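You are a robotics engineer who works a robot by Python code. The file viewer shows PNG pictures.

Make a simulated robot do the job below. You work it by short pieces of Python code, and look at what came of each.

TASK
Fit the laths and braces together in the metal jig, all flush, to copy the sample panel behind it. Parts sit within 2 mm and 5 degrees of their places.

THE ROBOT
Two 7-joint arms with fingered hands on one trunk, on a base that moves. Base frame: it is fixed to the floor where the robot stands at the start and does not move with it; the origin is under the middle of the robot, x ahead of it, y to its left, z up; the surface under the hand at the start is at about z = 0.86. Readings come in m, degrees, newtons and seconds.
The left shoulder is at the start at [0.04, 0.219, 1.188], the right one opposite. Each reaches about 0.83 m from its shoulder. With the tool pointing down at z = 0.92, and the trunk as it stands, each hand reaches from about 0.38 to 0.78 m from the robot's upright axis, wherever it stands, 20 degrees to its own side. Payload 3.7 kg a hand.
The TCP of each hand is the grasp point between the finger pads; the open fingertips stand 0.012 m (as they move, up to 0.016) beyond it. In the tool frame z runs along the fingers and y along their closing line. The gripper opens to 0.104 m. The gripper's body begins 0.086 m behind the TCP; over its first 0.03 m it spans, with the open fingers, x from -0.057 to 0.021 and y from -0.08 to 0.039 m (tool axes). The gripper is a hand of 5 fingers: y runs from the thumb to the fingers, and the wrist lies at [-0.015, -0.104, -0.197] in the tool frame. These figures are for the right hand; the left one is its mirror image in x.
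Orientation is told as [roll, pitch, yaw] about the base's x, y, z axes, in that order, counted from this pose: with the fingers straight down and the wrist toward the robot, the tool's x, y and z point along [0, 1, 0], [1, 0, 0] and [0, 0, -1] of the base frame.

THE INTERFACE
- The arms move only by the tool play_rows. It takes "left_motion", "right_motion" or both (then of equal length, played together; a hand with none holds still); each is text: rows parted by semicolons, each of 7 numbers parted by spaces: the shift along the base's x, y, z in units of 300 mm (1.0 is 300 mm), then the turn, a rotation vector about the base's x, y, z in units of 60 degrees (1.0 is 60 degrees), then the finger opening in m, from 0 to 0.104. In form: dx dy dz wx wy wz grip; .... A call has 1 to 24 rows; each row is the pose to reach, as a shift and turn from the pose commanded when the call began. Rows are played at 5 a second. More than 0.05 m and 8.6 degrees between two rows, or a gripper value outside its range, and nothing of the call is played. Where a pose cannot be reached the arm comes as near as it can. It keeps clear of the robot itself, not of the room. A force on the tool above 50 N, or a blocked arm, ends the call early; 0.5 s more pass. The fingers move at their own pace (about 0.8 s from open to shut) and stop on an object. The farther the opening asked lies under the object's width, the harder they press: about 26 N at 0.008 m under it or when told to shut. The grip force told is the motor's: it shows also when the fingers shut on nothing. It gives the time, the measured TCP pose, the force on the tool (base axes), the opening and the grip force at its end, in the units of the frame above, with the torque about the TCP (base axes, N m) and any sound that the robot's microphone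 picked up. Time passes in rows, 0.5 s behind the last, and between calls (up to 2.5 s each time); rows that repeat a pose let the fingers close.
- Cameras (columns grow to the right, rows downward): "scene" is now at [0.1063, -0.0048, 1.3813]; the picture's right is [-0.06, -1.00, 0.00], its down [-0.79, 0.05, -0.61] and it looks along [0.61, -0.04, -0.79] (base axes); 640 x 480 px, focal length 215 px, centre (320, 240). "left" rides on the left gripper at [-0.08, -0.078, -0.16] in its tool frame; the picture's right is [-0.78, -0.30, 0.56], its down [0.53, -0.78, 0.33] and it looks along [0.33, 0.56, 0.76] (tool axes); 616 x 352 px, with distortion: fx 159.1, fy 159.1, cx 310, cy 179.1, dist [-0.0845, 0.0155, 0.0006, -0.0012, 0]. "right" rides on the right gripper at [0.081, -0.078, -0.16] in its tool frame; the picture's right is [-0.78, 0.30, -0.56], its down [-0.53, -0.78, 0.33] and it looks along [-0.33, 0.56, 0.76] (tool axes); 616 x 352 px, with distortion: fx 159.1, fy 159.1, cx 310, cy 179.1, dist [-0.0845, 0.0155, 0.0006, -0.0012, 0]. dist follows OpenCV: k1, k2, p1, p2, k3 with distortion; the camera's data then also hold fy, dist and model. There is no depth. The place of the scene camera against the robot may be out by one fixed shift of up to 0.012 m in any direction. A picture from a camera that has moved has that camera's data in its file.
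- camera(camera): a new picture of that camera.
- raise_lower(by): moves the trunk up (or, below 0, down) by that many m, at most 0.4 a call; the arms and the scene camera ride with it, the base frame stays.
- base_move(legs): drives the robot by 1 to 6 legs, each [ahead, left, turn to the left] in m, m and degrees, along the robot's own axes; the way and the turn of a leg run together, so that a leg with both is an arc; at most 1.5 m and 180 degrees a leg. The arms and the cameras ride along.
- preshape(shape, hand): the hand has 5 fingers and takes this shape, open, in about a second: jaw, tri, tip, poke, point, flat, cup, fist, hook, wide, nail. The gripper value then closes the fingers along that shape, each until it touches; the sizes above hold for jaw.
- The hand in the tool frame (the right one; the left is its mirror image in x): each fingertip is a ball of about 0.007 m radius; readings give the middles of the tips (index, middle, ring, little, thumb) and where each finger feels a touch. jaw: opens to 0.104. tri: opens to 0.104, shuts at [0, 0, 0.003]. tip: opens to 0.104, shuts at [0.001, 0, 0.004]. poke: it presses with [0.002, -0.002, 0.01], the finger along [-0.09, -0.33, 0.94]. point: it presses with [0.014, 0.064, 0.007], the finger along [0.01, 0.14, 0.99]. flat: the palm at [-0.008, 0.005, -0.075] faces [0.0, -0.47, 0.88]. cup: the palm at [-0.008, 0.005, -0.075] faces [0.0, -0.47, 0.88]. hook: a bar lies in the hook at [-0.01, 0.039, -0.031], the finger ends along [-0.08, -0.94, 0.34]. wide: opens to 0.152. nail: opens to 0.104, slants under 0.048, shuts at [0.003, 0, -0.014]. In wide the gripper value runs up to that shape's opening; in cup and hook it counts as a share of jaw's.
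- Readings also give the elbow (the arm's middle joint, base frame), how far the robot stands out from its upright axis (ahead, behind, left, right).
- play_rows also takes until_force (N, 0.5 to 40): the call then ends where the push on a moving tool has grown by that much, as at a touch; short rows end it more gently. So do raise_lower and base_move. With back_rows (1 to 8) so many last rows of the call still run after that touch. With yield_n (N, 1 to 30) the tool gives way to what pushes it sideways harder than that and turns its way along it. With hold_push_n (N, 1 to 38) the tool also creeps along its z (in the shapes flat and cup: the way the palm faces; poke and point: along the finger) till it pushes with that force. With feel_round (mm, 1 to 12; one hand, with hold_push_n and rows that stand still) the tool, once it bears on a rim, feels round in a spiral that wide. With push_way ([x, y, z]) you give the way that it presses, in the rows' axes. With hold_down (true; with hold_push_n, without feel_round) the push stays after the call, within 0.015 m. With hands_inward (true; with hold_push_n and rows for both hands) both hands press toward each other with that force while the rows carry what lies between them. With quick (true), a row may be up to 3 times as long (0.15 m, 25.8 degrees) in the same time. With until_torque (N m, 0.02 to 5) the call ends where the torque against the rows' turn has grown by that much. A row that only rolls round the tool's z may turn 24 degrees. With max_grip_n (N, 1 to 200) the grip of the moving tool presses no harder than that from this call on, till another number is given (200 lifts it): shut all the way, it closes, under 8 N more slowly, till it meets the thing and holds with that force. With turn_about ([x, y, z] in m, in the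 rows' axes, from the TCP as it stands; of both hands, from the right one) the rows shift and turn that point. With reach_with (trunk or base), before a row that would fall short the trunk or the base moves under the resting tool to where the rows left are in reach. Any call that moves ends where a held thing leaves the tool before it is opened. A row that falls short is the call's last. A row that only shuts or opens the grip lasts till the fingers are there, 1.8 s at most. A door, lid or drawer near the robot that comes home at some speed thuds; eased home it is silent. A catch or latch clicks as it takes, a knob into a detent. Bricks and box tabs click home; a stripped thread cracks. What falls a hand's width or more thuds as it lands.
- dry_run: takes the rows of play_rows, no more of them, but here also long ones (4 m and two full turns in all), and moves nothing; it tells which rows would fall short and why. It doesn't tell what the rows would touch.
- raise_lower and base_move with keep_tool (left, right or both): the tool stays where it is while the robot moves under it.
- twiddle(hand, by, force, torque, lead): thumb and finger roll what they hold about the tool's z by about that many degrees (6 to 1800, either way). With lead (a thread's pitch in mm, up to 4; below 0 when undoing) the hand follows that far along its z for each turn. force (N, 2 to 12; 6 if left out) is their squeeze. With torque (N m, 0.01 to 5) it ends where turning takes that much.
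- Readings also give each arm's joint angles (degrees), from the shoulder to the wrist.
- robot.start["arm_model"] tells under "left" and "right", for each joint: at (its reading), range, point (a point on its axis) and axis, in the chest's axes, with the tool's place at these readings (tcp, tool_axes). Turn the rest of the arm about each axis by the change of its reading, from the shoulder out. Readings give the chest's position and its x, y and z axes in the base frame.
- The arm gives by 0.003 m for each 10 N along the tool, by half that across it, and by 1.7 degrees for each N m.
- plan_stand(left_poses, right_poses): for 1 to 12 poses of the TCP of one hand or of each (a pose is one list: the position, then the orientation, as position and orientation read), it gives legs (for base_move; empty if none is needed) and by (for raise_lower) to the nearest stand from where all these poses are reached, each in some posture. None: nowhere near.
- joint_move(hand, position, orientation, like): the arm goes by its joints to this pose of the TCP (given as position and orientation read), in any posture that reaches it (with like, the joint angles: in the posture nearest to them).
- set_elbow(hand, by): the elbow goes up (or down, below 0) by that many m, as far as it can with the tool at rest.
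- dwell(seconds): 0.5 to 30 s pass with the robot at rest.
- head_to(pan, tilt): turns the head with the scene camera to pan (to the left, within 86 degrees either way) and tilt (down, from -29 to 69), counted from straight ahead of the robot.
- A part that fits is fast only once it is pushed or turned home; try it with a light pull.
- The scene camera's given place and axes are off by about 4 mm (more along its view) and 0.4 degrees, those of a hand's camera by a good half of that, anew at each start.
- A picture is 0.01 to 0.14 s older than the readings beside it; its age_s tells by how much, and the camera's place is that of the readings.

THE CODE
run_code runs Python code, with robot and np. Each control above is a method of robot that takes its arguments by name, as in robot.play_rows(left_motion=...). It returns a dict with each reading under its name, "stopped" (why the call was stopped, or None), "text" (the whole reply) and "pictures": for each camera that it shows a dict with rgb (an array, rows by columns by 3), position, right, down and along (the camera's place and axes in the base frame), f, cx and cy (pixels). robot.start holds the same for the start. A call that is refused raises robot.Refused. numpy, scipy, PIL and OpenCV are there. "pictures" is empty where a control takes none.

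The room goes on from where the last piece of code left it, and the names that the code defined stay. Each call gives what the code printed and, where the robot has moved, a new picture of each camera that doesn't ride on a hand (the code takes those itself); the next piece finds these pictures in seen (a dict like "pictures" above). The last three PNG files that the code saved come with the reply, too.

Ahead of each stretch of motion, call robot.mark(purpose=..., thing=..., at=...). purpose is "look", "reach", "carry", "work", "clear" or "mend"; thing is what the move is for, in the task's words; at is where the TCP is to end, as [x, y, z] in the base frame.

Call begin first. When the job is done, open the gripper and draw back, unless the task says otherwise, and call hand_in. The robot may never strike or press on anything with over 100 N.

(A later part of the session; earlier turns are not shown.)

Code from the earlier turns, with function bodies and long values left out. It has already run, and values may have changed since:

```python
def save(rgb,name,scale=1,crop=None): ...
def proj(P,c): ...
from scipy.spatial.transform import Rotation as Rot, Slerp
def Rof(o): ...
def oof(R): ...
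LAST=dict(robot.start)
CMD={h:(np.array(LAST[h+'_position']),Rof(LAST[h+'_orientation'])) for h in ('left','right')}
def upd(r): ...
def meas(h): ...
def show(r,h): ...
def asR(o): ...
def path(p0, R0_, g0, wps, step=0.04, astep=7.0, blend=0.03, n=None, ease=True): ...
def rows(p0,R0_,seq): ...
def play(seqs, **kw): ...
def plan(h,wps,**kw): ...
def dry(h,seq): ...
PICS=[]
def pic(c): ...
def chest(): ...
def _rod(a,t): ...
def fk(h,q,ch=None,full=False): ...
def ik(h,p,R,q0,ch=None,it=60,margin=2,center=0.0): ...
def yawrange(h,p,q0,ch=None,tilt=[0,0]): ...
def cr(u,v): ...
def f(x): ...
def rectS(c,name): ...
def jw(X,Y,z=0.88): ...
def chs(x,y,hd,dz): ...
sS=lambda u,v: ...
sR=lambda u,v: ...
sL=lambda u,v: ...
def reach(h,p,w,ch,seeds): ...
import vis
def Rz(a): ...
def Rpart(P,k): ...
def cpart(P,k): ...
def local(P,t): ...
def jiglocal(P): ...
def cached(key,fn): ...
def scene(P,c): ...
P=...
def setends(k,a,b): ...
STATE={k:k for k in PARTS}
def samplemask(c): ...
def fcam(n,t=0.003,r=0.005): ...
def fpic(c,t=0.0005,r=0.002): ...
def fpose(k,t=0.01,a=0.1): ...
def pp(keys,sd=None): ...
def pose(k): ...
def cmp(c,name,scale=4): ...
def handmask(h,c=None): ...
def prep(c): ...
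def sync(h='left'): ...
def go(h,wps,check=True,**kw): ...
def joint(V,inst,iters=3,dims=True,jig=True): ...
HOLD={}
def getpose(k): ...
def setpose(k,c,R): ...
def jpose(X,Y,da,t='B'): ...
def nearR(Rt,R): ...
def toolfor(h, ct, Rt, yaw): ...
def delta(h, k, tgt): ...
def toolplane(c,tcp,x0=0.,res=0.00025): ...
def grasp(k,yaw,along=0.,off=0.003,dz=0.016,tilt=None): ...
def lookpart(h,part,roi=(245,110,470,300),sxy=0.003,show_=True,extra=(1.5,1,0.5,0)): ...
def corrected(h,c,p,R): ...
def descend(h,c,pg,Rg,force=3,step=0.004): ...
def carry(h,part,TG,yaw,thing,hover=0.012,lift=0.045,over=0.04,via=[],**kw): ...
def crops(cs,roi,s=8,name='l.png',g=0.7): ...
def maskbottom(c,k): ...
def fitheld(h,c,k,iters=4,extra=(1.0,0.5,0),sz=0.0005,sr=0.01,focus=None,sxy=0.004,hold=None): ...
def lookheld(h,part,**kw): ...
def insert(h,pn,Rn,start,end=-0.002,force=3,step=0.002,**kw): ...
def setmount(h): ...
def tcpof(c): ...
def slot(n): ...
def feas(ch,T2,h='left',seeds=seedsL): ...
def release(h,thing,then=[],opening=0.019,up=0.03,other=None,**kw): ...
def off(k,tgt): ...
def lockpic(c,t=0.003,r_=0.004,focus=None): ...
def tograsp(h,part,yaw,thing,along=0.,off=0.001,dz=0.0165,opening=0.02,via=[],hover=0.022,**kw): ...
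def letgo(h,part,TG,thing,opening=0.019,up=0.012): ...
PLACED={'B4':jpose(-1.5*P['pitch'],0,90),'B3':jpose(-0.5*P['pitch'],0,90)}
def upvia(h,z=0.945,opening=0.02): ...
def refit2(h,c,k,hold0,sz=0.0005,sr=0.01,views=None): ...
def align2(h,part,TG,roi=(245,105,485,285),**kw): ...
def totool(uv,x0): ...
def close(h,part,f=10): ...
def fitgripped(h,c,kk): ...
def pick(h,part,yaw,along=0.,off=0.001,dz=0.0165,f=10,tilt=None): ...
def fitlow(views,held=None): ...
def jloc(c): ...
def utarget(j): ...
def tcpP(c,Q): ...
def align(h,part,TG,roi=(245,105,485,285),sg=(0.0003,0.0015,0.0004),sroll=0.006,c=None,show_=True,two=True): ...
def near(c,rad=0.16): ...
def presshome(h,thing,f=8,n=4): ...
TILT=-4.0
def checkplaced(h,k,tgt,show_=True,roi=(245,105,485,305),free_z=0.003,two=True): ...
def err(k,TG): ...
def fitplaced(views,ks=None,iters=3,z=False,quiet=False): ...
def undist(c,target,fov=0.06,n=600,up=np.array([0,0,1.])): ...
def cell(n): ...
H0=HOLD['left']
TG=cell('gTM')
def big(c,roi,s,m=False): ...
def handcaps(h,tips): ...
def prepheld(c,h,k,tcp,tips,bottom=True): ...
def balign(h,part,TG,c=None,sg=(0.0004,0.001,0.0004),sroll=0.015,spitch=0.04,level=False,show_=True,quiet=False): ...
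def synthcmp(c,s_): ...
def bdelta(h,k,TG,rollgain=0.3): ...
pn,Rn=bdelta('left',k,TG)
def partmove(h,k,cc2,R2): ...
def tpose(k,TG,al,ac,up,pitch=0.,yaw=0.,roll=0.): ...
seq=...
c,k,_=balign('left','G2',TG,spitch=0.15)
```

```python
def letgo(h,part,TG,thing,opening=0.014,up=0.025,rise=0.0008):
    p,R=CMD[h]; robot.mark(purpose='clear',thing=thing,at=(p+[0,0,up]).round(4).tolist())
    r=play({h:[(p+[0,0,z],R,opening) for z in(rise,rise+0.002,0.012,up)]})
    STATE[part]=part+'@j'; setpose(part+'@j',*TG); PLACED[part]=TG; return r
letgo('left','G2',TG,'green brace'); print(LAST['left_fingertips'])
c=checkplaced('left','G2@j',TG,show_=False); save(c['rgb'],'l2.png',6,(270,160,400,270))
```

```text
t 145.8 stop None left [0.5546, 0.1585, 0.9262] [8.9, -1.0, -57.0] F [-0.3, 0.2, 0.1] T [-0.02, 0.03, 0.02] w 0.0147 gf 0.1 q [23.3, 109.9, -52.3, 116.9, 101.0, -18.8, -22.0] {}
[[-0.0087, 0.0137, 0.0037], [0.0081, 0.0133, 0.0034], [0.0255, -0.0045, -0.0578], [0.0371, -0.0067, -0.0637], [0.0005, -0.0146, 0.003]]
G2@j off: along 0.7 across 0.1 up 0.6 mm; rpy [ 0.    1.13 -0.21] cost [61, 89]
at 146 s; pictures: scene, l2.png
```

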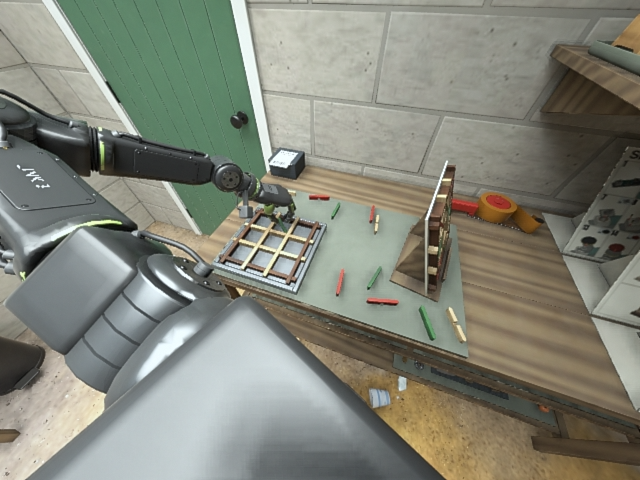

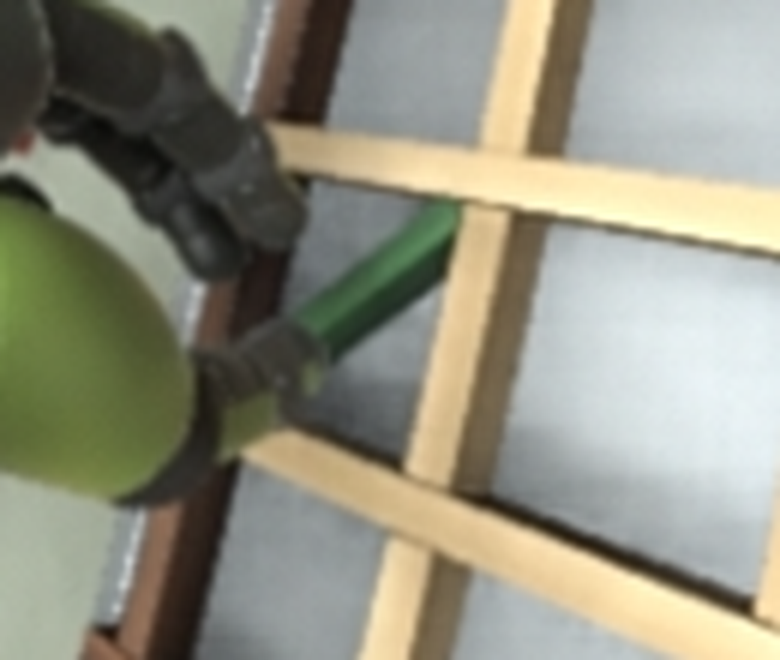

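```python
def fetch(part,yaw,thing,slot_,yaw2,via=None,via2=[],f=10,along=0.,h='left',dz=0.0175):
    global H0,TG
    tograsp(h,part,yaw,thing,along=along,off=0.0,dz=dz,opening=0.018,via=upvia(h,0.945,0.016) if via is None else via)
    c=pick(h,part,yaw,along=along,off=0.0,dz=dz,f=f); H0=HOLD[h]
    TG=cell(slot_); carry(h,part,TG,yaw2,thing,lift=0.055,over=0.045,hover=0.022,via=via2)
    return balign(h,part,TG)
c,k,_=fetch('W1',-5,'wooden brace','wTL',36)
```

```text
t 148.3 stop None left [0.7395, 0.2011, 0.9107] [-0.3, -3.8, -4.8] F [-0.1, -0.1, -0.6] T [-0.02, 0.02, 0.01] w 0.0175 gf 0.2 q [25.6, 73.6, -24.4, 81.8, 55.9, -53.2, 30.5] {}
it 0 cost [104.4] step 0.02844
it 5 cost [99.0] step 0.00023
('W1', 0.7399, 0.202, -93.61) moved [-0.05 -0.42  1.09] pic [5.5, 1.6, -0.2, -4.9, 26.9, 1.4]
part cost 25 tips [ 16.8  15.3 -16.6]
t 150.1 stop None left [0.7393, 0.2016, 0.8928] [0.8, -5.5, -3.8] F [0.3, -0.2, -0.5] T [-0.01, -0.01, -0.01] w 0.0175 gf 0.1 q [22.4, 73.3, -24.8, 83.2, 50.8, -50.0, 35.8] {}
t 151.2 stop None left [0.7394, 0.2015, 0.8927] [0.8, -5.5, -3.8] F [0.6, -0.1, 0.0] T [-0.01, 0.0, -0.03] w 0.004 gf 9.9 q [22.4, 73.3, -24.8, 83.2, 50.8, -50.1, 35.7] {'left_mean force': [0.1, -0.17, 0.24], 'left_touch': [[-0.0085, 0.0031, 0.0041], [0.0077, 0.0014, 0.0044], None, None, [-0.0001, -0.0065, 0.0031]], 'right_mean force': [-0.14, 0.16, 0.0]}
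gripped; in tool [ 0.3 -3.4 10.7] yaw in tool 3.1 cost 29
t 153.3 stop None left [0.5656, 0.2272, 0.9258] [1.3, -5.6, 32.9] F [-0.6, 0.6, -0.5] T [0.02, 0.0, 0.02] w 0.0029 gf 9.8 q [11.5, 103.2, -36.5, 126.3, 41.4, -74.1, 111.6] {'left_touch': [[-0.0091, 0.0029, 0.0039], [0.0091, 0.0014, 0.0047], None, None, [0.0008, -0.0061, 0.0026]]}
W1@h109 cost [44, 76] slip [0.5 0.7 0.3] turn [3.5 0.9 2.5] sd p,a [1.04 0.81]
part off target: along -2.0 across 0.8 up 22.9 mm; roll,pitch,yaw [3.66 1.02 2.71]
at 153 s; pictures: scene, l0.png, l.png
```

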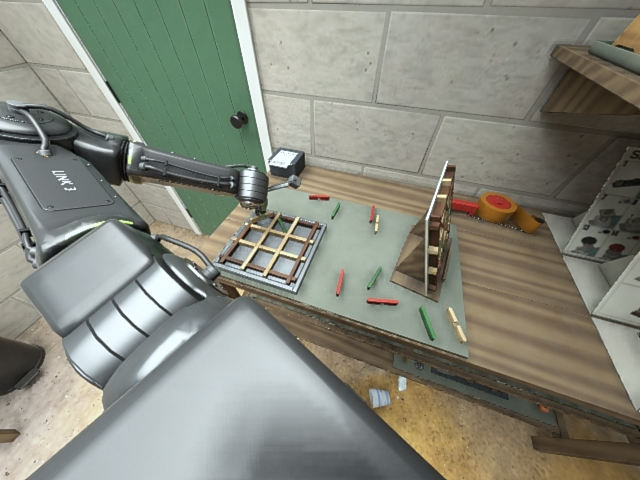

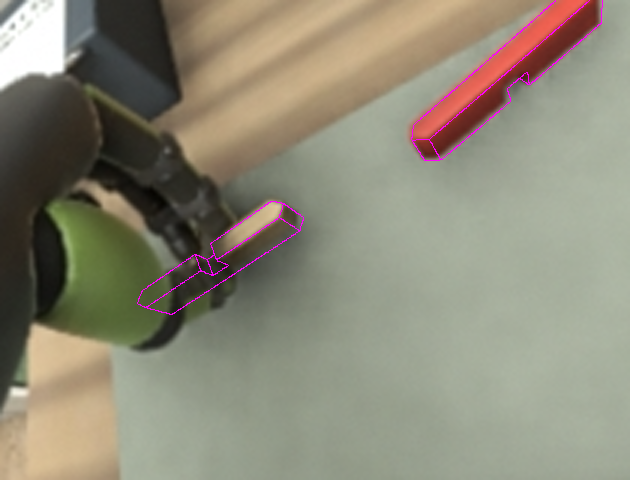

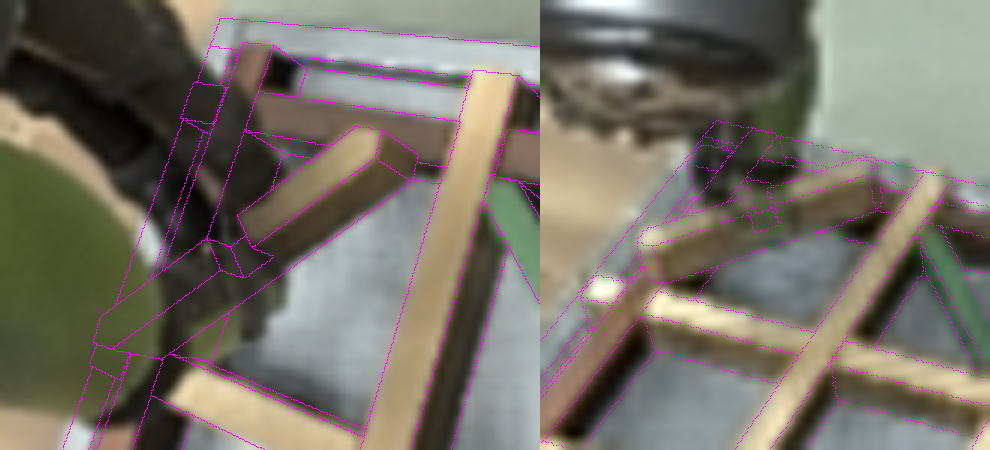

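```python
vis.overlay(PICS[107],P,scene,(200,60,616,352),2,'l0.png')
def bstep(h,part,k,TG,up=0.019,rollgain=0.5):
    pn,Rn=bdelta(h,k,TG,rollgain); r=play({h:plan(h,[(pn+[0,0,up],Rn,0)],n=2)})
    return balign(h,part,TG)
c,k,_=bstep('left','W1',k,TG)
```

```text
part off target: along -2.0 across 0.8 up 22.9 mm; roll,pitch,yaw [1.82 0.97 2.72]
t 154.5 stop None left [0.567, 0.2246, 0.9222] [-0.2, -3.7, 30.4] F [0.1, 0.3, -0.4] T [-0.04, 0.01, 0.03] w 0.0036 gf 10.3 q [12.2, 105.1, -38.7, 125.5, 42.6, -67.8, 110.5] {'left_touch': [[-0.0082, 0.0017, 0.0035], [0.0096, 0.0009, 0.004], None, None, [0.0013, -0.0057, 0.0015]]}
W1@h111 cost [56, 75] slip [ 1.   0.4 -0.2] turn [ 2.5 -1.6 -0. ] sd p,a [0.74 0.58]
part off target: along 1.0 across -0.7 up 19.8 mm; roll,pitch,yaw [ 0.5  -2.8  -2.43]
at 155 s; pictures: scene, l0.png, l.png
```

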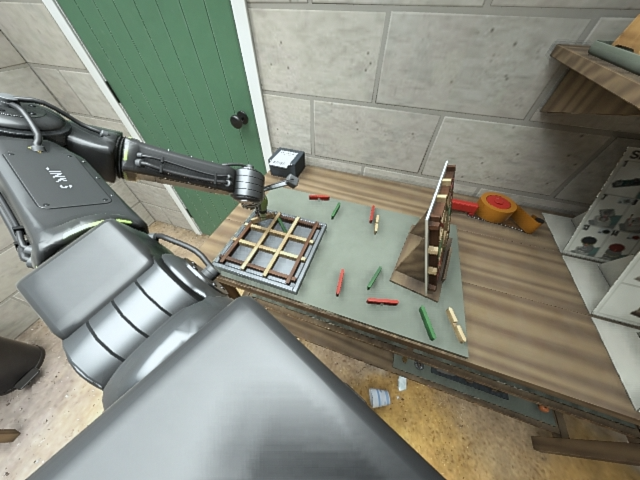

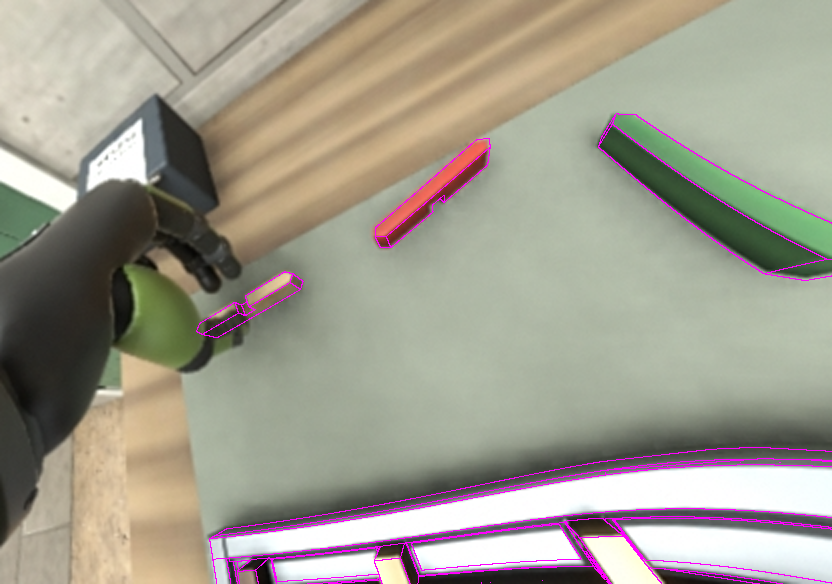

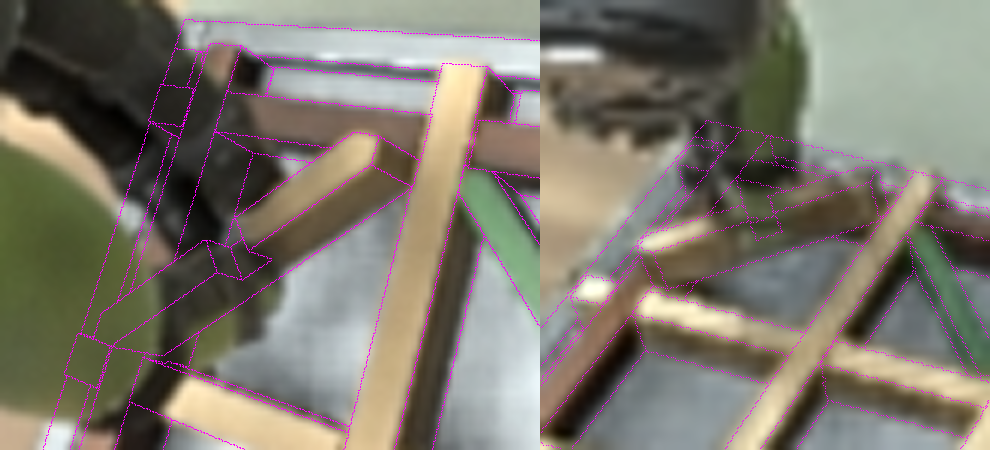

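```python
def canon(h):
    global H0
    sgn=1 if h=='left' else -1
    if HOLD[h][1][0,0]*sgn<0: HOLD[h]=(HOLD[h][0],HOLD[h][1]@Rz(np.pi))
    if H0[1][0,0]*sgn<0: H0=(H0[0],H0[1]@Rz(np.pi))
_bal=balign
def balign(h,part,TG,c=None,sg=(0.0005,0.001,0.0004),sroll=0.015,spitch=0.04,caught=False,show_=True):
    canon(h)
    if c is None:
        c=pic(h); c['id']=len(PICS)-1; STATE[part]='%s@h%d'%(part,c['id']); s_=pic('scene'); c['partner']=s_; prep(s_)
    s_=c['partner']; k=STATE[part]; prep(c); foc={v for v in c['state'].values() if '@j' in v}
    p,R=c['tcp']; setpose(k,p+R@HOLD[h][0],R@HOLD[h][1]); c['soft']=s_['soft']=None
    for v in(c,s_): vis.fit([v],P,scene,fpic(v,0.001,0.003),iters=4,extra=[1,0.5,0],focus=foc,gain=1.2,verbose=False)
    lc=[round(v['last']['cost']) for v in(c,s_)]
    p,R=tcpof(c); setpose(k,p+R@HOLD[h][0],R@HOLD[h][1])
    g0=np.array([0,H0[0][1],0.0035]); gl=H0[1].T@(g0-H0[0]); top=P['zt']+P['jt']+P['H']
    def nearz(Q): return (cpart(Q,k)+Rpart(Q,k)@[-Q['Lb']/2+0.001,0,-Q['Hb']/2])[2]-top
    if caught:
        cc,RR=getpose(k); dR=Rot.from_rotvec(RR[:,1]*(-nearz(P)/0.038)).as_matrix(); g=p+R@g0; setpose(k,g+dR@(cc-g),dR@RR)
    def pen(Q):
        cc,RR=cpart(Q,k),Rpart(Q,k); d=R.T@(cc+RR@gl-p)-g0; w=Rot.from_matrix(H0[1].T@R.T@RR).as_rotvec()
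        return np.r_[d/np.array(sg),w[0]/sroll,(nearz(Q)/0.0004 if caught else w[1]/spitch)]
    fr={**fpose(k,0.01,0.1),k+'_z':0.01,k+'_p':0.1,k+'_r':0.1}; vis.NOISE=20.
    for ex in([1,0.6,0.3],[0,0,0],[0,0,0]):
        for v in(c,s_): prepheld(v,h,k,(p,R),c['tips'])
        sd=vis.fit([c,s_],P,scene,fr,iters=3,extra=ex,focus={k},gain=1.1,pen=pen,verbose=False)
    vis.NOISE=40.
    cc,RR=getpose(k); HOLD[h]=(R.T@(cc-p),R.T@RR)
    print(k,'cost',lc,[round(v['last']['cost']) for v in(c,s_)],'pic',[round(P['pic%d_%d'%(c['id'],i)]*1000,1) for i in range(6)],'slip',(pen(P)[:3]*np.array(sg)*1000).round(1),'turn',Rot.from_matrix(H0[1].T@HOLD[h][1]).as_rotvec(degrees=True).round(1),'near tip over top %.1f'%(nearz(P)*1e3))
    if show_:
        uv=proj(cc,vis.fixed(s_,P)).round().astype(int); u0=275 if h=='left' else 255
        save(np.concatenate([vis.overlay(c,P,scene,(u0,170,u0+90,245),6),vis.overlay(s_,P,scene,(uv[0]-22,uv[1]-22,uv[0]+23,uv[1]+23),10,col=(255,0,255))],1),'l.png')
    return c,k,delta(h,k,TG)
def tuckA(h,k,TG,up=14.3,al=-1.5,g=0.6):
    d,w=err(k,TG); rest=(w[1]*(1-g),w[2]*(1-g),w[0]*0.7)
    zs=[z for z in(19.5,17.5,16) if z<d[2]+0.5]+[up]
    return play({h:[(*partmove(h,k,*tpose(k,TG,al,0,z,*rest)),0) for z in zs]},until_force=3)
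c,k,_=balign('left','W1',TG,c=c,show_=False)
r=tuckA('left',k,TG,g=0.5)
c,k,_=balign('left','W1',TG,caught=True)
```

```text
W1@h111 cost [72, 94] [56, 76] pic [0.6, 1.4, 0.6, -4.1, 2.3, -0.2] slip [ 1.1  0.5 -0.2] turn [-2.4  1.4 -0.1] near tip over top 4.1
part off target: along -0.9 across 0.5 up 19.6 mm; roll,pitch,yaw [-0.13  2.69 -2.5 ]
t 155.7 stop None left [0.5675, 0.2238, 0.9169] [1.2, -3.7, 31.7] F [-0.2, 0.5, 1.5] T [-0.01, -0.02, 0.01] w 0.0036 gf 9.8 q [11.2, 102.1, -36.7, 124.4, 42.4, -71.8, 109.4] {'left_touch': [[-0.0075, 0.0021, 0.0028], [0.0087, 0.0016, 0.0036], None, None, [0.0015, -0.0059, 0.0021]]}
W1@h113 cost [74, 94] [57, 83] pic [-0.2, 0.8, 2.7, -3.2, -1.8, -0.1] slip [ 1.   0.4 -0.3] turn [-1.4  4.3  1.2] near tip over top -0.2
part off target: along -1.3 across -0.4 up 14.3 mm; roll,pitch,yaw [0.58 4.13 0.27]
at 156 s; pictures: scene, l.png
```

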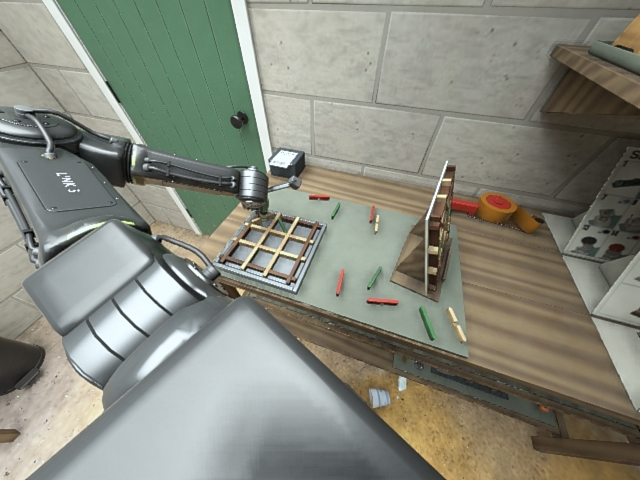

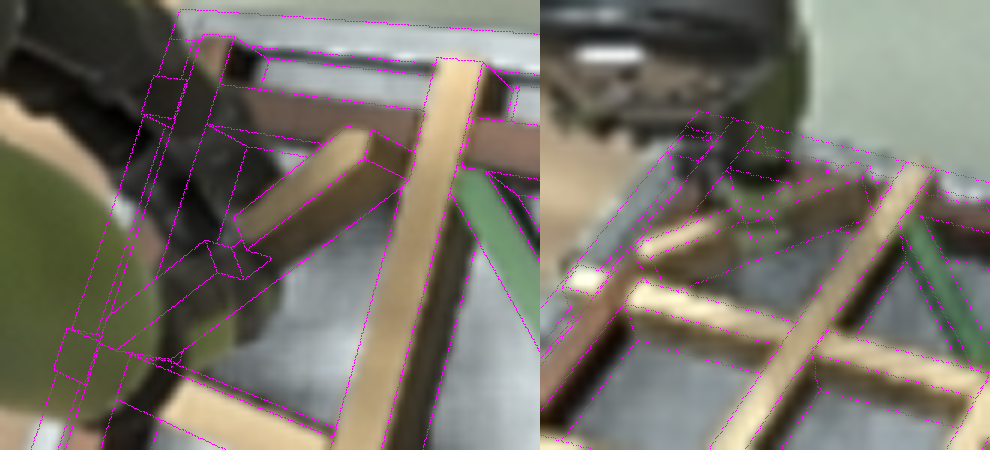

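```python
def tuckB(h,k,TG,end=0.5,push=0.9,force=3):
    d,w=err(k,TG); z0=d[2]; pt=w[1]; ro=w[0]
    zs=[z0,z0-1.2,z0-2.8]+list(np.linspace(z0-2.8,end,max(1,int(np.ceil((z0-2.8-end)/2.5)))+1)[1:])
    al=[push,push,push*0.7]+[push*0.3]*(len(zs)-3); ps=[pt,pt*0.9,pt*0.7]+[pt*0.5]*(len(zs)-3)
    return play({h:[(*partmove(h,k,*tpose(k,TG,a,0,z,p_,w[2]*0.3,ro)),0) for a,z,p_ in zip(al,zs,ps)]},until_force=force)
r=tuckB('left',k,TG)
c,k,_=balign('left','W1',TG,spitch=0.15)
```

```text
t 157.6 stop None left [0.5661, 0.2252, 0.9024] [3.4, -3.3, 31.2] F [-0.6, -0.1, 1.8] T [-0.03, 0.02, 0.01] w 0.0036 gf 9.3 q [9.9, 98.8, -35.6, 123.2, 40.9, -74.6, 107.1] {'left_touch': [[-0.0081, 0.0016, 0.0021], [0.0083, 0.0007, 0.0038], None, None, [0.0013, -0.0056, 0.0022]]}
W1@h115 cost [78, 93] [57, 93] pic [0.6, 2.2, 0.6, -5.0, 1.7, 1.6] slip [ 0.2  0.9 -0.3] turn [-0.1  0.9  0.3] near tip over top -17.8
part off target: along -0.6 across 0.4 up 0.4 mm; roll,pitch,yaw [ 2.15 -1.36 -1.06]
at 158 s; pictures: scene, l.png
```

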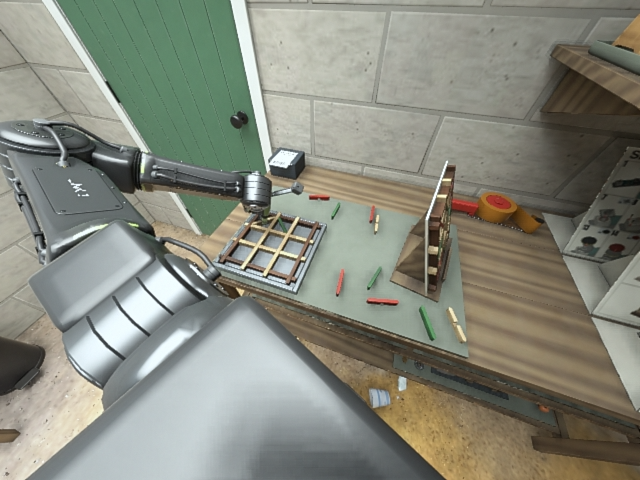

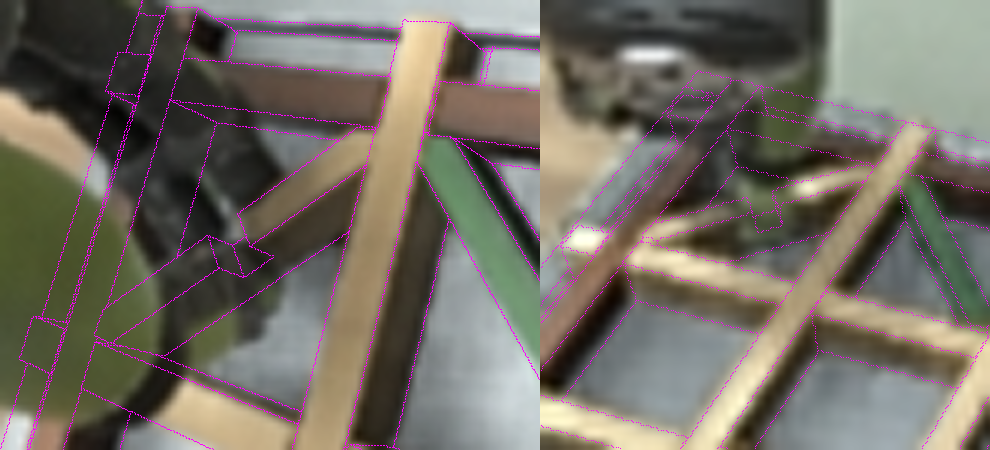

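```python
letgo('left','W1',TG,'wooden brace')
c=checkplaced('left','W1@j',TG,show_=False)
def centrepic(c):
    for i in range(6): P['pic%d_%d'%(c['id'],i)]=0.
    d=(c['tcp'][0]-tcpof(c)[0])*0.6
    for i in range(3): P['pic%d_%d'%(c['id'],i)]=float(d[i])
def lookpart(h,part,**kw):
    c=prep(pic(h)); k=STATE[part]; old=(P[k+'_x'],P[k+'_y'],P[k+'_a']); centrepic(c); best=None; F=tcpof(c)[1]
    for dy in(0,-0.0025,0.0025):
        P[k+'_x'],P[k+'_y'],P[k+'_a']=old[0]+F[0,1]*dy,old[1]+F[1,1]*dy,old[2]
        vis.fit([c],P,scene,fpose(k,0.004,0.05),iters=6,extra=[1.2,0.8,0.5,0],focus={k},gain=1.1,verbose=False)
        if best is None or c['last']['cost']<best[0]: best=(c['last']['cost'],P[k+'_x'],P[k+'_y'],P[k+'_a'])
    _,P[k+'_x'],P[k+'_y'],P[k+'_a']=best
    print(pose(k),'moved',np.round([(P[k+'_x']-old[0])*1e3,(P[k+'_y']-old[1])*1e3,np.degrees(P[k+'_a']-old[2])],2)); return c
def fitgripped(h,c,kk):
    best=None; prep(c); centrepic(c); p,R=tcpof(c)
    for dy in(0,-0.0015,0.0015):
        setpose(kk,p+R@(HOLD[h][0]+[0,dy,0]),R@HOLD[h][1]); P[kk+'_z']=0.; P[kk+'_p']=0.; P[kk+'_r']=0.
        prepheld(c,h,kk,(p,R),c['tips'])
        vis.fit([c],P,scene,fpose(kk,0.002,0.04),iters=5,extra=[1,0.5,0.5,0],focus={kk},gain=1.1,verbose=False)
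        if best is None or c['last']['cost']<best[0]: best=(c['last']['cost'],getpose(kk))
    setpose(kk,*best[1]); cc,RR=best[1]; HOLD[h]=(R.T@(cc-p),R.T@RR)
    print('gripped; in tool',(HOLD[h][0]*1000).round(1),'yaw in tool %.1f'%((np.degrees(P[kk+'_a'])+90-oof(R)[2]+90)%180-90),'cost %.0f'%best[0])
    vis.overlay(c,P,scene,(265,150,385,250),3,'l0.png')
def pick(h,part,yaw,along=0.,off=0.001,dz=0.0165,f=10,tilt=None):
    k=STATE[part]; old=np.array([P[k+'_x'],P[k+'_y']])
    c=lookpart(h,part); o=vis.viewsys(c,P,scene,[],{k},jac=False); print('part cost %.0f'%o['cost'])
    if o['cost']>80 or np.linalg.norm(old-[P[k+'_x'],P[k+'_y']])>0.0035:
        vis.overlay(c,P,scene,(245,60,560,352),3,'l.png'); raise RuntimeError('part is not where expected')
    r=descend(h,c,*grasp(k,yaw,along,off,dz,tilt))
    if r['stopped']:
        c=prep(pic(h)); vis.overlay(c,P,scene,(245,125,455,285),4,'l.png'); raise RuntimeError('touch on the way down')
    close(h,part,f)
    c=pic(h); c['id']=len(PICS)-1; kk='%s@h%d'%(part,c['id']); STATE[part]=kk; fitgripped(h,c,kk); return c
c,k,_=fetch('R1',6,'red brace','rTL',-54,dz=0.018)
```

```text
t 159.4 stop None left [0.5658, 0.2249, 0.9275] [3.3, -3.6, 31.1] F [0.0, 0.4, 0.2] T [0.01, 0.04, 0.01] w 0.0129 gf 0.1 q [11.8, 102.1, -34.4, 124.6, 45.0, -74.8, 105.6] {}
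W1@j off: along 0.0 across -0.4 up 0.6 mm; rpy [ 0.    1.32 -0.17] cost [64, 86]
t 161.5 stop None left [0.7319, 0.0735, 0.9122] [0.3, -3.8, 6.4] F [0.6, -0.5, -0.3] T [-0.02, 0.0, 0.01] w 0.0161 gf 0.1 q [38.9, 54.2, -29.2, 88.4, 29.6, -77.3, 51.9] {}
('R1', 0.7326, 0.0747, -84.82) moved [ 1.29  0.56 -1.04]
part cost 19
t 163.0 stop None left [0.7322, 0.0743, 0.8892] [-0.4, -3.9, 5.4] F [0.2, -0.2, -0.5] T [0.01, -0.01, 0.01] w 0.0161 gf 0.1 q [36.4, 53.7, -29.3, 86.9, 29.0, -73.2, 51.9] {}
t 164.5 stop None left [0.7321, 0.0745, 0.8894] [-0.4, -3.9, 5.4] F [-0.4, 1.1, -0.6] T [0.04, -0.05, 0.04] w 0.003 gf 10.3 q [36.4, 53.8, -29.3, 87.0, 29.0, -73.2, 51.9] {'left_mean force': [-0.01, 0.04, 0.23], 'left_touch': [[-0.0084, 0.0055, 0.0041], [0.0094, 0.0027, 0.0044], None, None, [-0.0005, -0.0036, 0.0036]], 'right_mean force': [0.23, -0.1, 0.22]}
gripped; in tool [-0.1 -0.5  8.4] yaw in tool 2.5 cost 27
t 167.6 stop None left [0.563, 0.2246, 0.9233] [-0.3, -3.9, -56.3] F [-0.7, 0.2, -0.6] T [0.0, 0.0, -0.02] w 0.0033 gf 10.4 q [45.0, 108.2, -73.3, 100.6, 140.9, -33.6, -63.9] {'left_touch': [[-0.0078, 0.004, 0.0036], [0.0091, 0.0027, 0.0037], None, None, [0.0012, -0.0045, 0.0026]]}
R1@h121 cost [71, 93] [48, 80] pic [-0.8, 0.9, 0.0, -4.0, -0.1, 5.8] slip [ 0.9 -0.8 -0. ] turn [-0.3 -0.5  1.4] near tip over top 3.3
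part off target: along 0.8 across 1.6 up 20.8 mm; roll,pitch,yaw [-0.37 -0.26  1.93]
at 168 s; pictures: scene, l0.png, l.png
```

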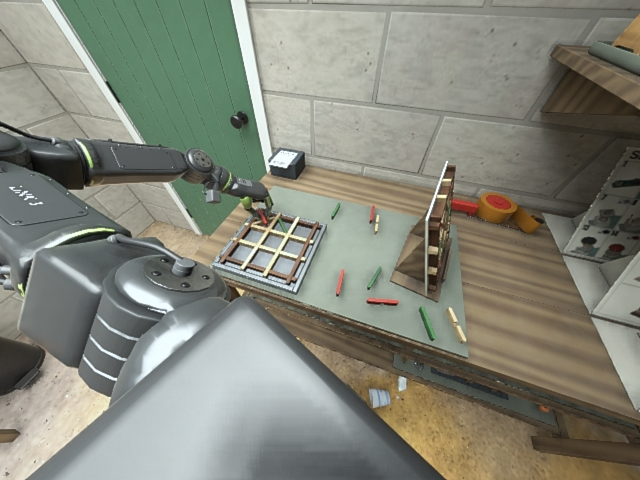

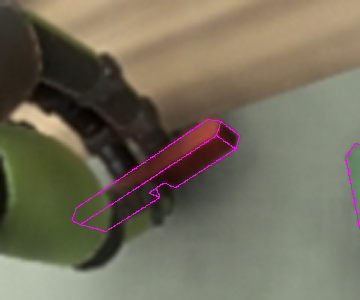

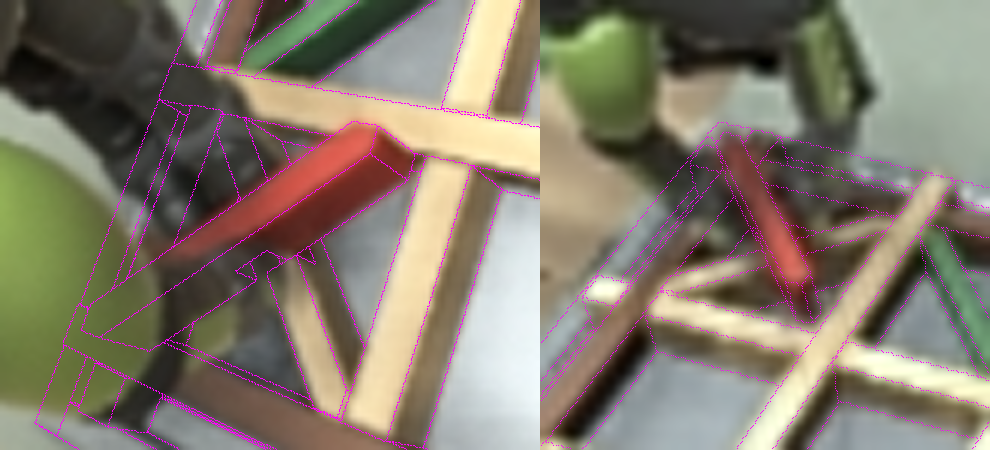

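```python
r=tuckA('left',k,TG,up=14.8,al=-1.2,g=0.9)
c,k,_=balign('left','R1',TG,caught=True)
```

```text
t 168.8 stop None left [0.5608, 0.2237, 0.9182] [-0.5, -3.9, -58.0] F [0.1, -0.1, 1.5] T [-0.02, 0.05, -0.02] w 0.0033 gf 10.0 q [45.6, 107.2, -74.0, 99.9, 141.4, -34.5, -65.8] {'left_touch': [[-0.0078, 0.004, 0.0033], [0.0087, 0.0027, 0.0039], None, None, [0.0014, -0.0041, 0.0032]]}
R1@h123 cost [75, 94] [46, 102] pic [-1.2, 0.7, 0.0, -3.8, 0.5, 0.9] slip [ 0.8 -1.  -0.3] turn [0.  1.5 2.4] near tip over top 0.0
part off target: along -1.9 across -0.2 up 16.0 mm; roll,pitch,yaw [-0.05  1.91  0.9 ]
at 169 s; pictures: scene, l.png
```

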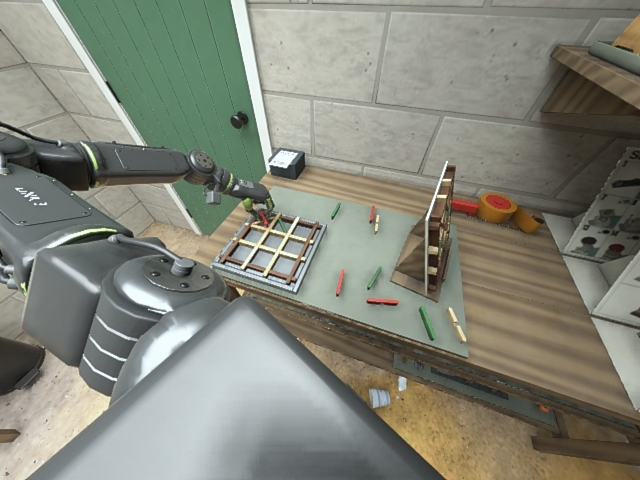

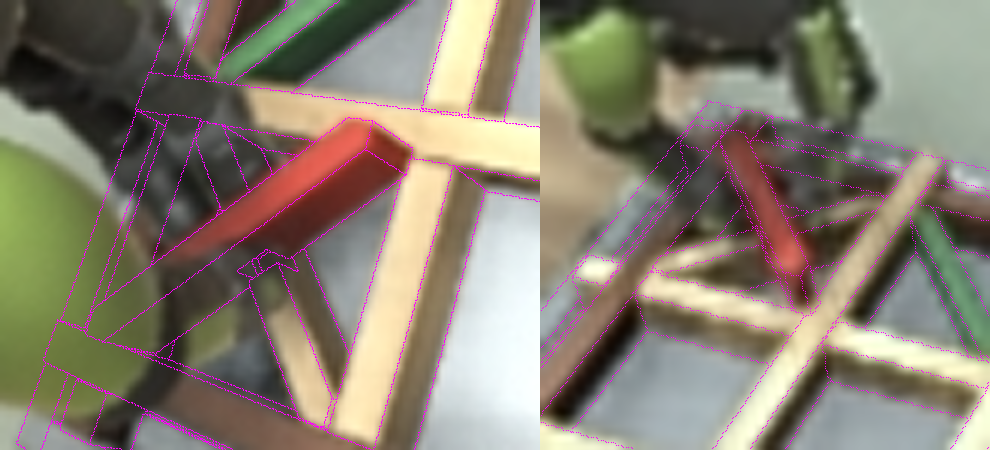

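```python
r=tuckB('left',k,TG,end=9.5,push=0.7)
c,k,_=balign('left','R1',TG,spitch=0.15)
```

```text
t 170.3 stop stopped in row 5 (left hand): the force on the tool changed by as much as was asked; the commanded pose now lies on the row's line, as far along as the tool got left [0.5632, 0.2243, 0.9139] [0.5, -3.7, -58.6] F [0.2, 1.1, 1.2] T [0.02, -0.03, 0.01] w 0.0039 gf 10.0 q [45.8, 107.0, -74.4, 99.7, 140.9, -34.1, -66.7] {'left_touch': [[-0.0077, 0.0038, 0.0025], [0.009, 0.0032, 0.0044], None, None, [0.0009, -0.0048, 0.0041]]}
R1@h125 cost [73, 94] [55, 93] pic [0.5, 0.9, -0.6, -4.4, 1.7, 1.3] slip [ 0.2 -0.7  0.1] turn [0.6 0.2 1.3] near tip over top -4.7
part off target: along 0.3 across 0.2 up 12.7 mm; roll,pitch,yaw [ 0.59 -0.25 -0.73]
at 170 s; pictures: scene, l.png
```

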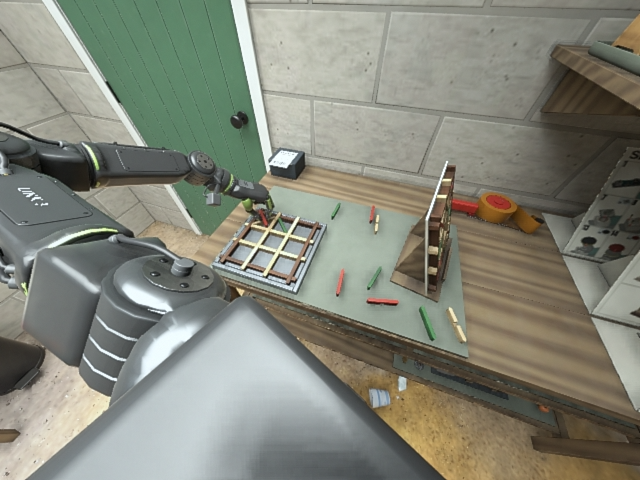

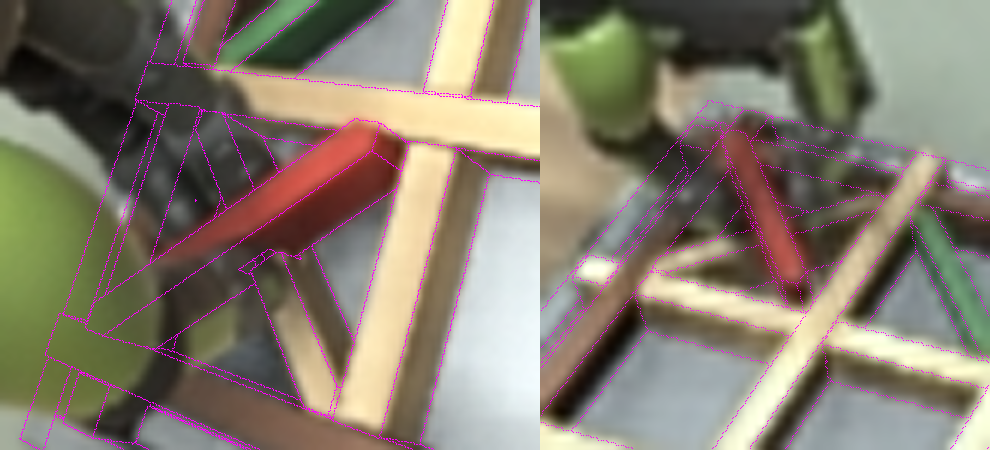

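```python
def checkbrace(h,part,TG,zs=(0,0.004,0.0086),name='l.png'):
    k=part+'@j'; c=prep(pic(h)); s_=prep(pic('scene')); foc={v for v in c['state'].values() if '@j' in v}-{k}; c['partner']=s_
    for v in(c,s_): vis.fit([v],P,scene,fpic(v,0.001,0.003),iters=4,extra=[1,0.5,0],focus=foc,gain=1.2,verbose=False)
    res=[]
    for z in zs:
        setpose(k,TG[0]+[0,0,z],nearR(TG[1],tcpof(c)[1]))
        for v in(c,s_): prepheld(v,h,k,tcpof(c),c['tips'])
        vis.NOISE=20.
        vis.fit([c,s_],P,scene,{**fpose(k,0.0004,0.008),k+'_z':0.005,k+'_p':0.1},iters=7,extra=[0.8,0.4,0],focus={k},gain=1.1,verbose=False); vis.NOISE=40.
        res.append((c['last']['cost']+0.5*s_['last']['cost'],getpose(k),round(P[k+'_z']*1e3,1)))
    res.sort(key=lambda a:a[0]); setpose(k,*res[0][1]); print(off(k,TG),[(round(a[0]),a[2]) for a in res])
    uv=proj(TG[0],vis.fixed(s_,P)).round().astype(int); u0=280 if h=='left' else 240
    save(np.concatenate([big(c,(u0,172,u0+100,257),6)[:500],big(s_,(uv[0]-25,uv[1]-25,uv[0]+25,uv[1]+25),10)],1),name)
    return c
letgo('left','R1',TG,'red brace',opening=0.015,up=0.016,rise=0.0003)
c=checkbrace('left','R1',TG)
```

```text
t 172.2 stop None left [0.5642, 0.2233, 0.9299] [0.5, -3.7, -58.6] F [0.3, 0.0, 0.4] T [0.01, -0.03, 0.01] w 0.014 gf 0.1 q [45.7, 108.4, -72.1, 100.6, 139.9, -35.7, -64.5] {}
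R1@j off: along 0.1 across 0.1 up -1.2 mm; rpy [ 0.    2.31 -0.2 ] [(114, -1.2), (115, -1.0), (130, -0.8)]
at 172 s; pictures: scene, l.png
```

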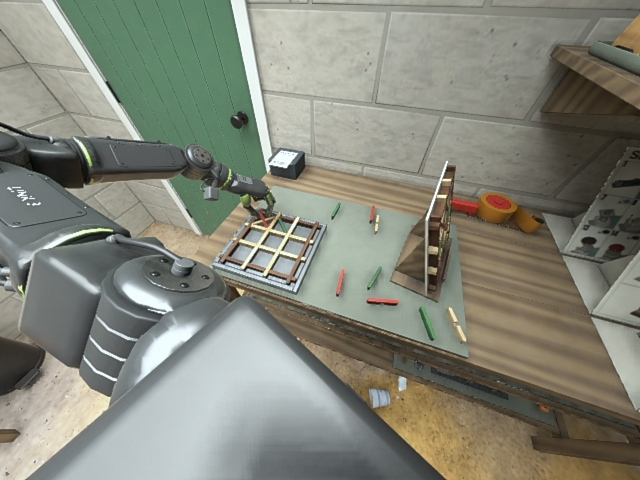

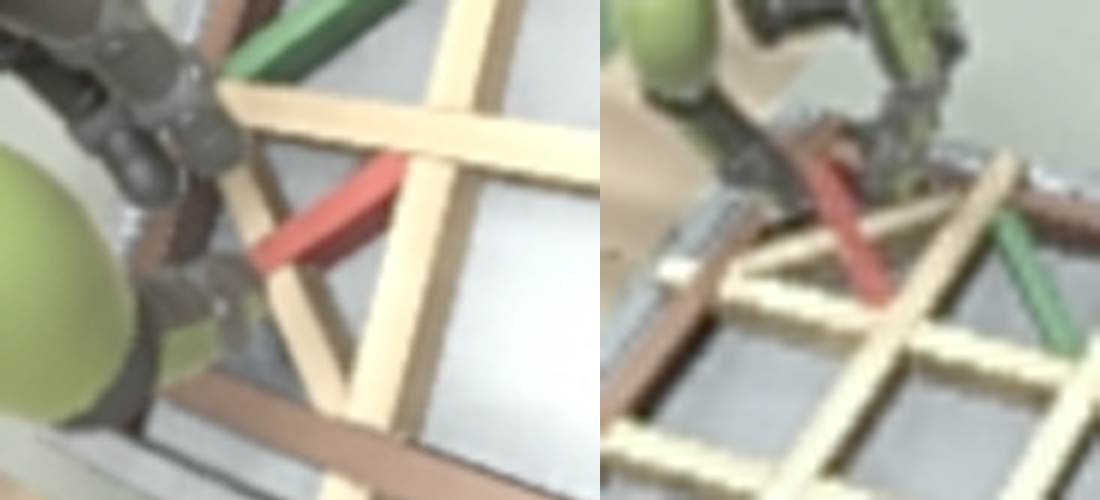

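```python
def precheck(part,yaw,slot_,yaw2,h='left'):
    pg,Rg=grasp(STATE[part],yaw,0,0,0.0175); ct,Rt=cell(slot_); a=np.degrees(np.arctan2(Rt[1,0],Rt[0,0]))+90; a+=180*np.round((yaw2-a)/180); R2=Rof([0,TILT,a]); pt=ct+[0,0,0.009]
    p,R=CMD[h]; seq=[(np.r_[p[:2],0.945],R,0.02),(pg+[0,0,0.055],Rg,0.02),(pg,Rg,0.02),(pg+[0,0,0.055],Rg,0.02),(pt+[0,0,0.045],R2,0.02),(pt,R2,0.02),(pt,R2@Rot.from_euler('y',4,degrees=True).as_matrix(),0.02)]
    t=dry(h,seq); print(part,slot_,yaw2,t.split('\n')[0][:230])
for a in [('G1',-103,'gML',-144),('G1',-103,'gML',36),('W2',-95,'wBR',-144),('W2',-95,'wTR',-54),('R2',-95,'rBL',-144),('R2',-95,'rTR',-144),('G3',-115,'gMR',-144),('R3',-94,'rBR',-54),('R4',5,'rTR',36),('R4',5,'rBR',-54),('G4',-76,'gBM',-54),('W4',-77,'wBL',-54)]: precheck(*a)
```

```text
G1 gML -144 every row is in reach
G1 gML 36 every row is in reach
W2 wBR -144 every row is in reach
W2 wTR -54 every row is in reach
R2 rBL -144 every row is in reach
R2 rTR -144 every row is in reach
G3 gMR -144 every row is in reach
R3 rBR -54 every row is in reach
R4 rTR 36 left hand would fall short: row 2, 3, 4, 5, 6, 7 (row 2: joint 2, 4, 5 at its end (1 is at the shoulder); short by 0.239 m and 35.0 degrees; another posture of the arm reaches the last pose; with reach_with the robot looks for a p
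R4 rBR -54 left hand would fall short: row 2, 3, 4, 5 (row 2: joint 2, 4, 5 at its end (1 is at the shoulder); short by 0.239 m and 35.0 degrees; another posture of the arm reaches the last pose; with reach_with the robot looks for a place f
G4 gBM -54 left hand would fall short: row 5, 6, 7 (row 5: joint 4 at its end (1 is at the shoulder); short by 0.328 m and 17.0 degrees; another posture of the arm reaches the last pose; with reach_with the robot looks for a place from which
W4 wBL -54 left hand would fall short: row 5, 6, 7 (row 5: joint 4 at its end (1 is at the shoulder); short by 0.371 m and 15.0 degrees; another posture of the arm reaches the last pose; with reach_with the robot looks for a place from which
at 172 s; pictures: scene
```

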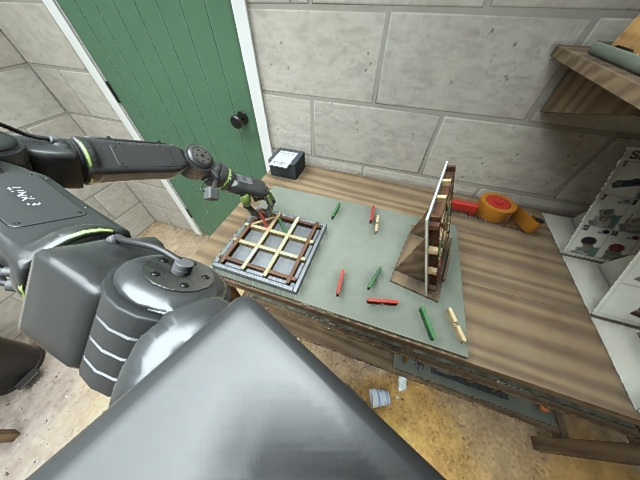

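```python
c,k,_=fetch('G1',-103,'green brace','gML',-144)
d,w=err(k,TG)
assert abs(d[0])<4 and abs(d[1])<4 and abs(w[2])<5 and abs(w[1])<6
r=tuckA('left',k,TG,g=0.8)
c,k,_=balign('left','G1',TG,caught=True)
```

```text
t 174.5 stop None left [0.6728, 0.0034, 0.9127] [0.1, -4.2, -103.5] F [-0.1, 0.4, 0.4] T [-0.03, 0.01, 0.03] w 0.0162 gf 0.2 q [62.7, 51.3, -52.7, 53.4, 107.8, -83.0, -79.3] {}
('G1', 0.6724, 0.0041, -13.24) moved [ 1.74 -0.54 -0.16]
part cost 23
t 176.3 stop None left [0.6717, 0.0048, 0.8894] [0.1, -4.1, -102.9] F [0.1, -0.8, 0.4] T [0.01, 0.01, -0.01] w 0.0162 gf 0.0 q [61.0, 51.0, -54.5, 52.3, 109.1, -80.1, -81.2] {}
t 177.6 stop None left [0.6716, 0.005, 0.8894] [0.1, -4.1, -102.9] F [0.5, -0.4, -0.4] T [0.0, -0.02, 0.0] w 0.0044 gf 10.2 q [61.0, 51.0, -54.5, 52.3, 109.1, -80.1, -81.2] {'left_mean force': [0.27, -0.06, 0.17], 'left_touch': [[-0.0094, 0.0034, 0.0032], [0.0095, 0.0054, 0.0031], None, None, [0.0008, -0.0032, 0.0023]], 'right_mean force': [0.34, -0.23, 0.0]}
gripped; in tool [0.2 0.3 8.4] yaw in tool -2.8 cost 33
t 180.2 stop None left [0.4999, 0.2358, 0.9253] [0.1, -4.5, -141.5] F [0.2, 0.1, 0.1] T [0.0, 0.02, 0.0] w 0.0045 gf 10.2 q [41.2, 90.3, -55.5, 82.0, 127.7, -97.9, -122.1] {'left_touch': [[-0.0088, 0.0044, 0.0039], [0.0089, 0.0054, 0.0029], None, None, [0.0005, -0.0043, 0.0032]]}
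G1@h131 cost [79, 101] [45, 73] pic [-1.8, -0.2, -0.8, 0.1, -1.2, 0.8] slip [ 0.2 -0.  -0.3] turn [-0.7 -0.2  0.1] near tip over top 4.8
part off target: along -0.0 across 0.5 up 22.2 mm; roll,pitch,yaw [-0.98 -0.2  -0.08]
t 181.5 stop None left [0.4989, 0.2364, 0.917] [-0.2, -3.8, -141.5] F [-0.2, -0.6, 0.5] T [-0.01, 0.02, 0.04] w 0.0044 gf 9.7 q [40.6, 90.3, -56.0, 82.5, 127.1, -96.5, -122.2] {'left_touch': [[-0.0097, 0.0038, 0.0045], [0.0093, 0.0049, 0.0025], None, None, [0.0003, -0.0035, 0.0029]]}
G1@h133 cost [83, 101] [45, 79] pic [-1.2, 0.2, 0.6, -0.2, -2.9, 0.3] slip [-0.1 -0.3 -0.9] turn [-0.9  0.8  0.4] near tip over top -0.5
part off target: along -0.9 across -0.2 up 16.0 mm; roll,pitch,yaw [-0.62  1.04  0.25]
at 182 s; pictures: scene, l0.png, l.png
```

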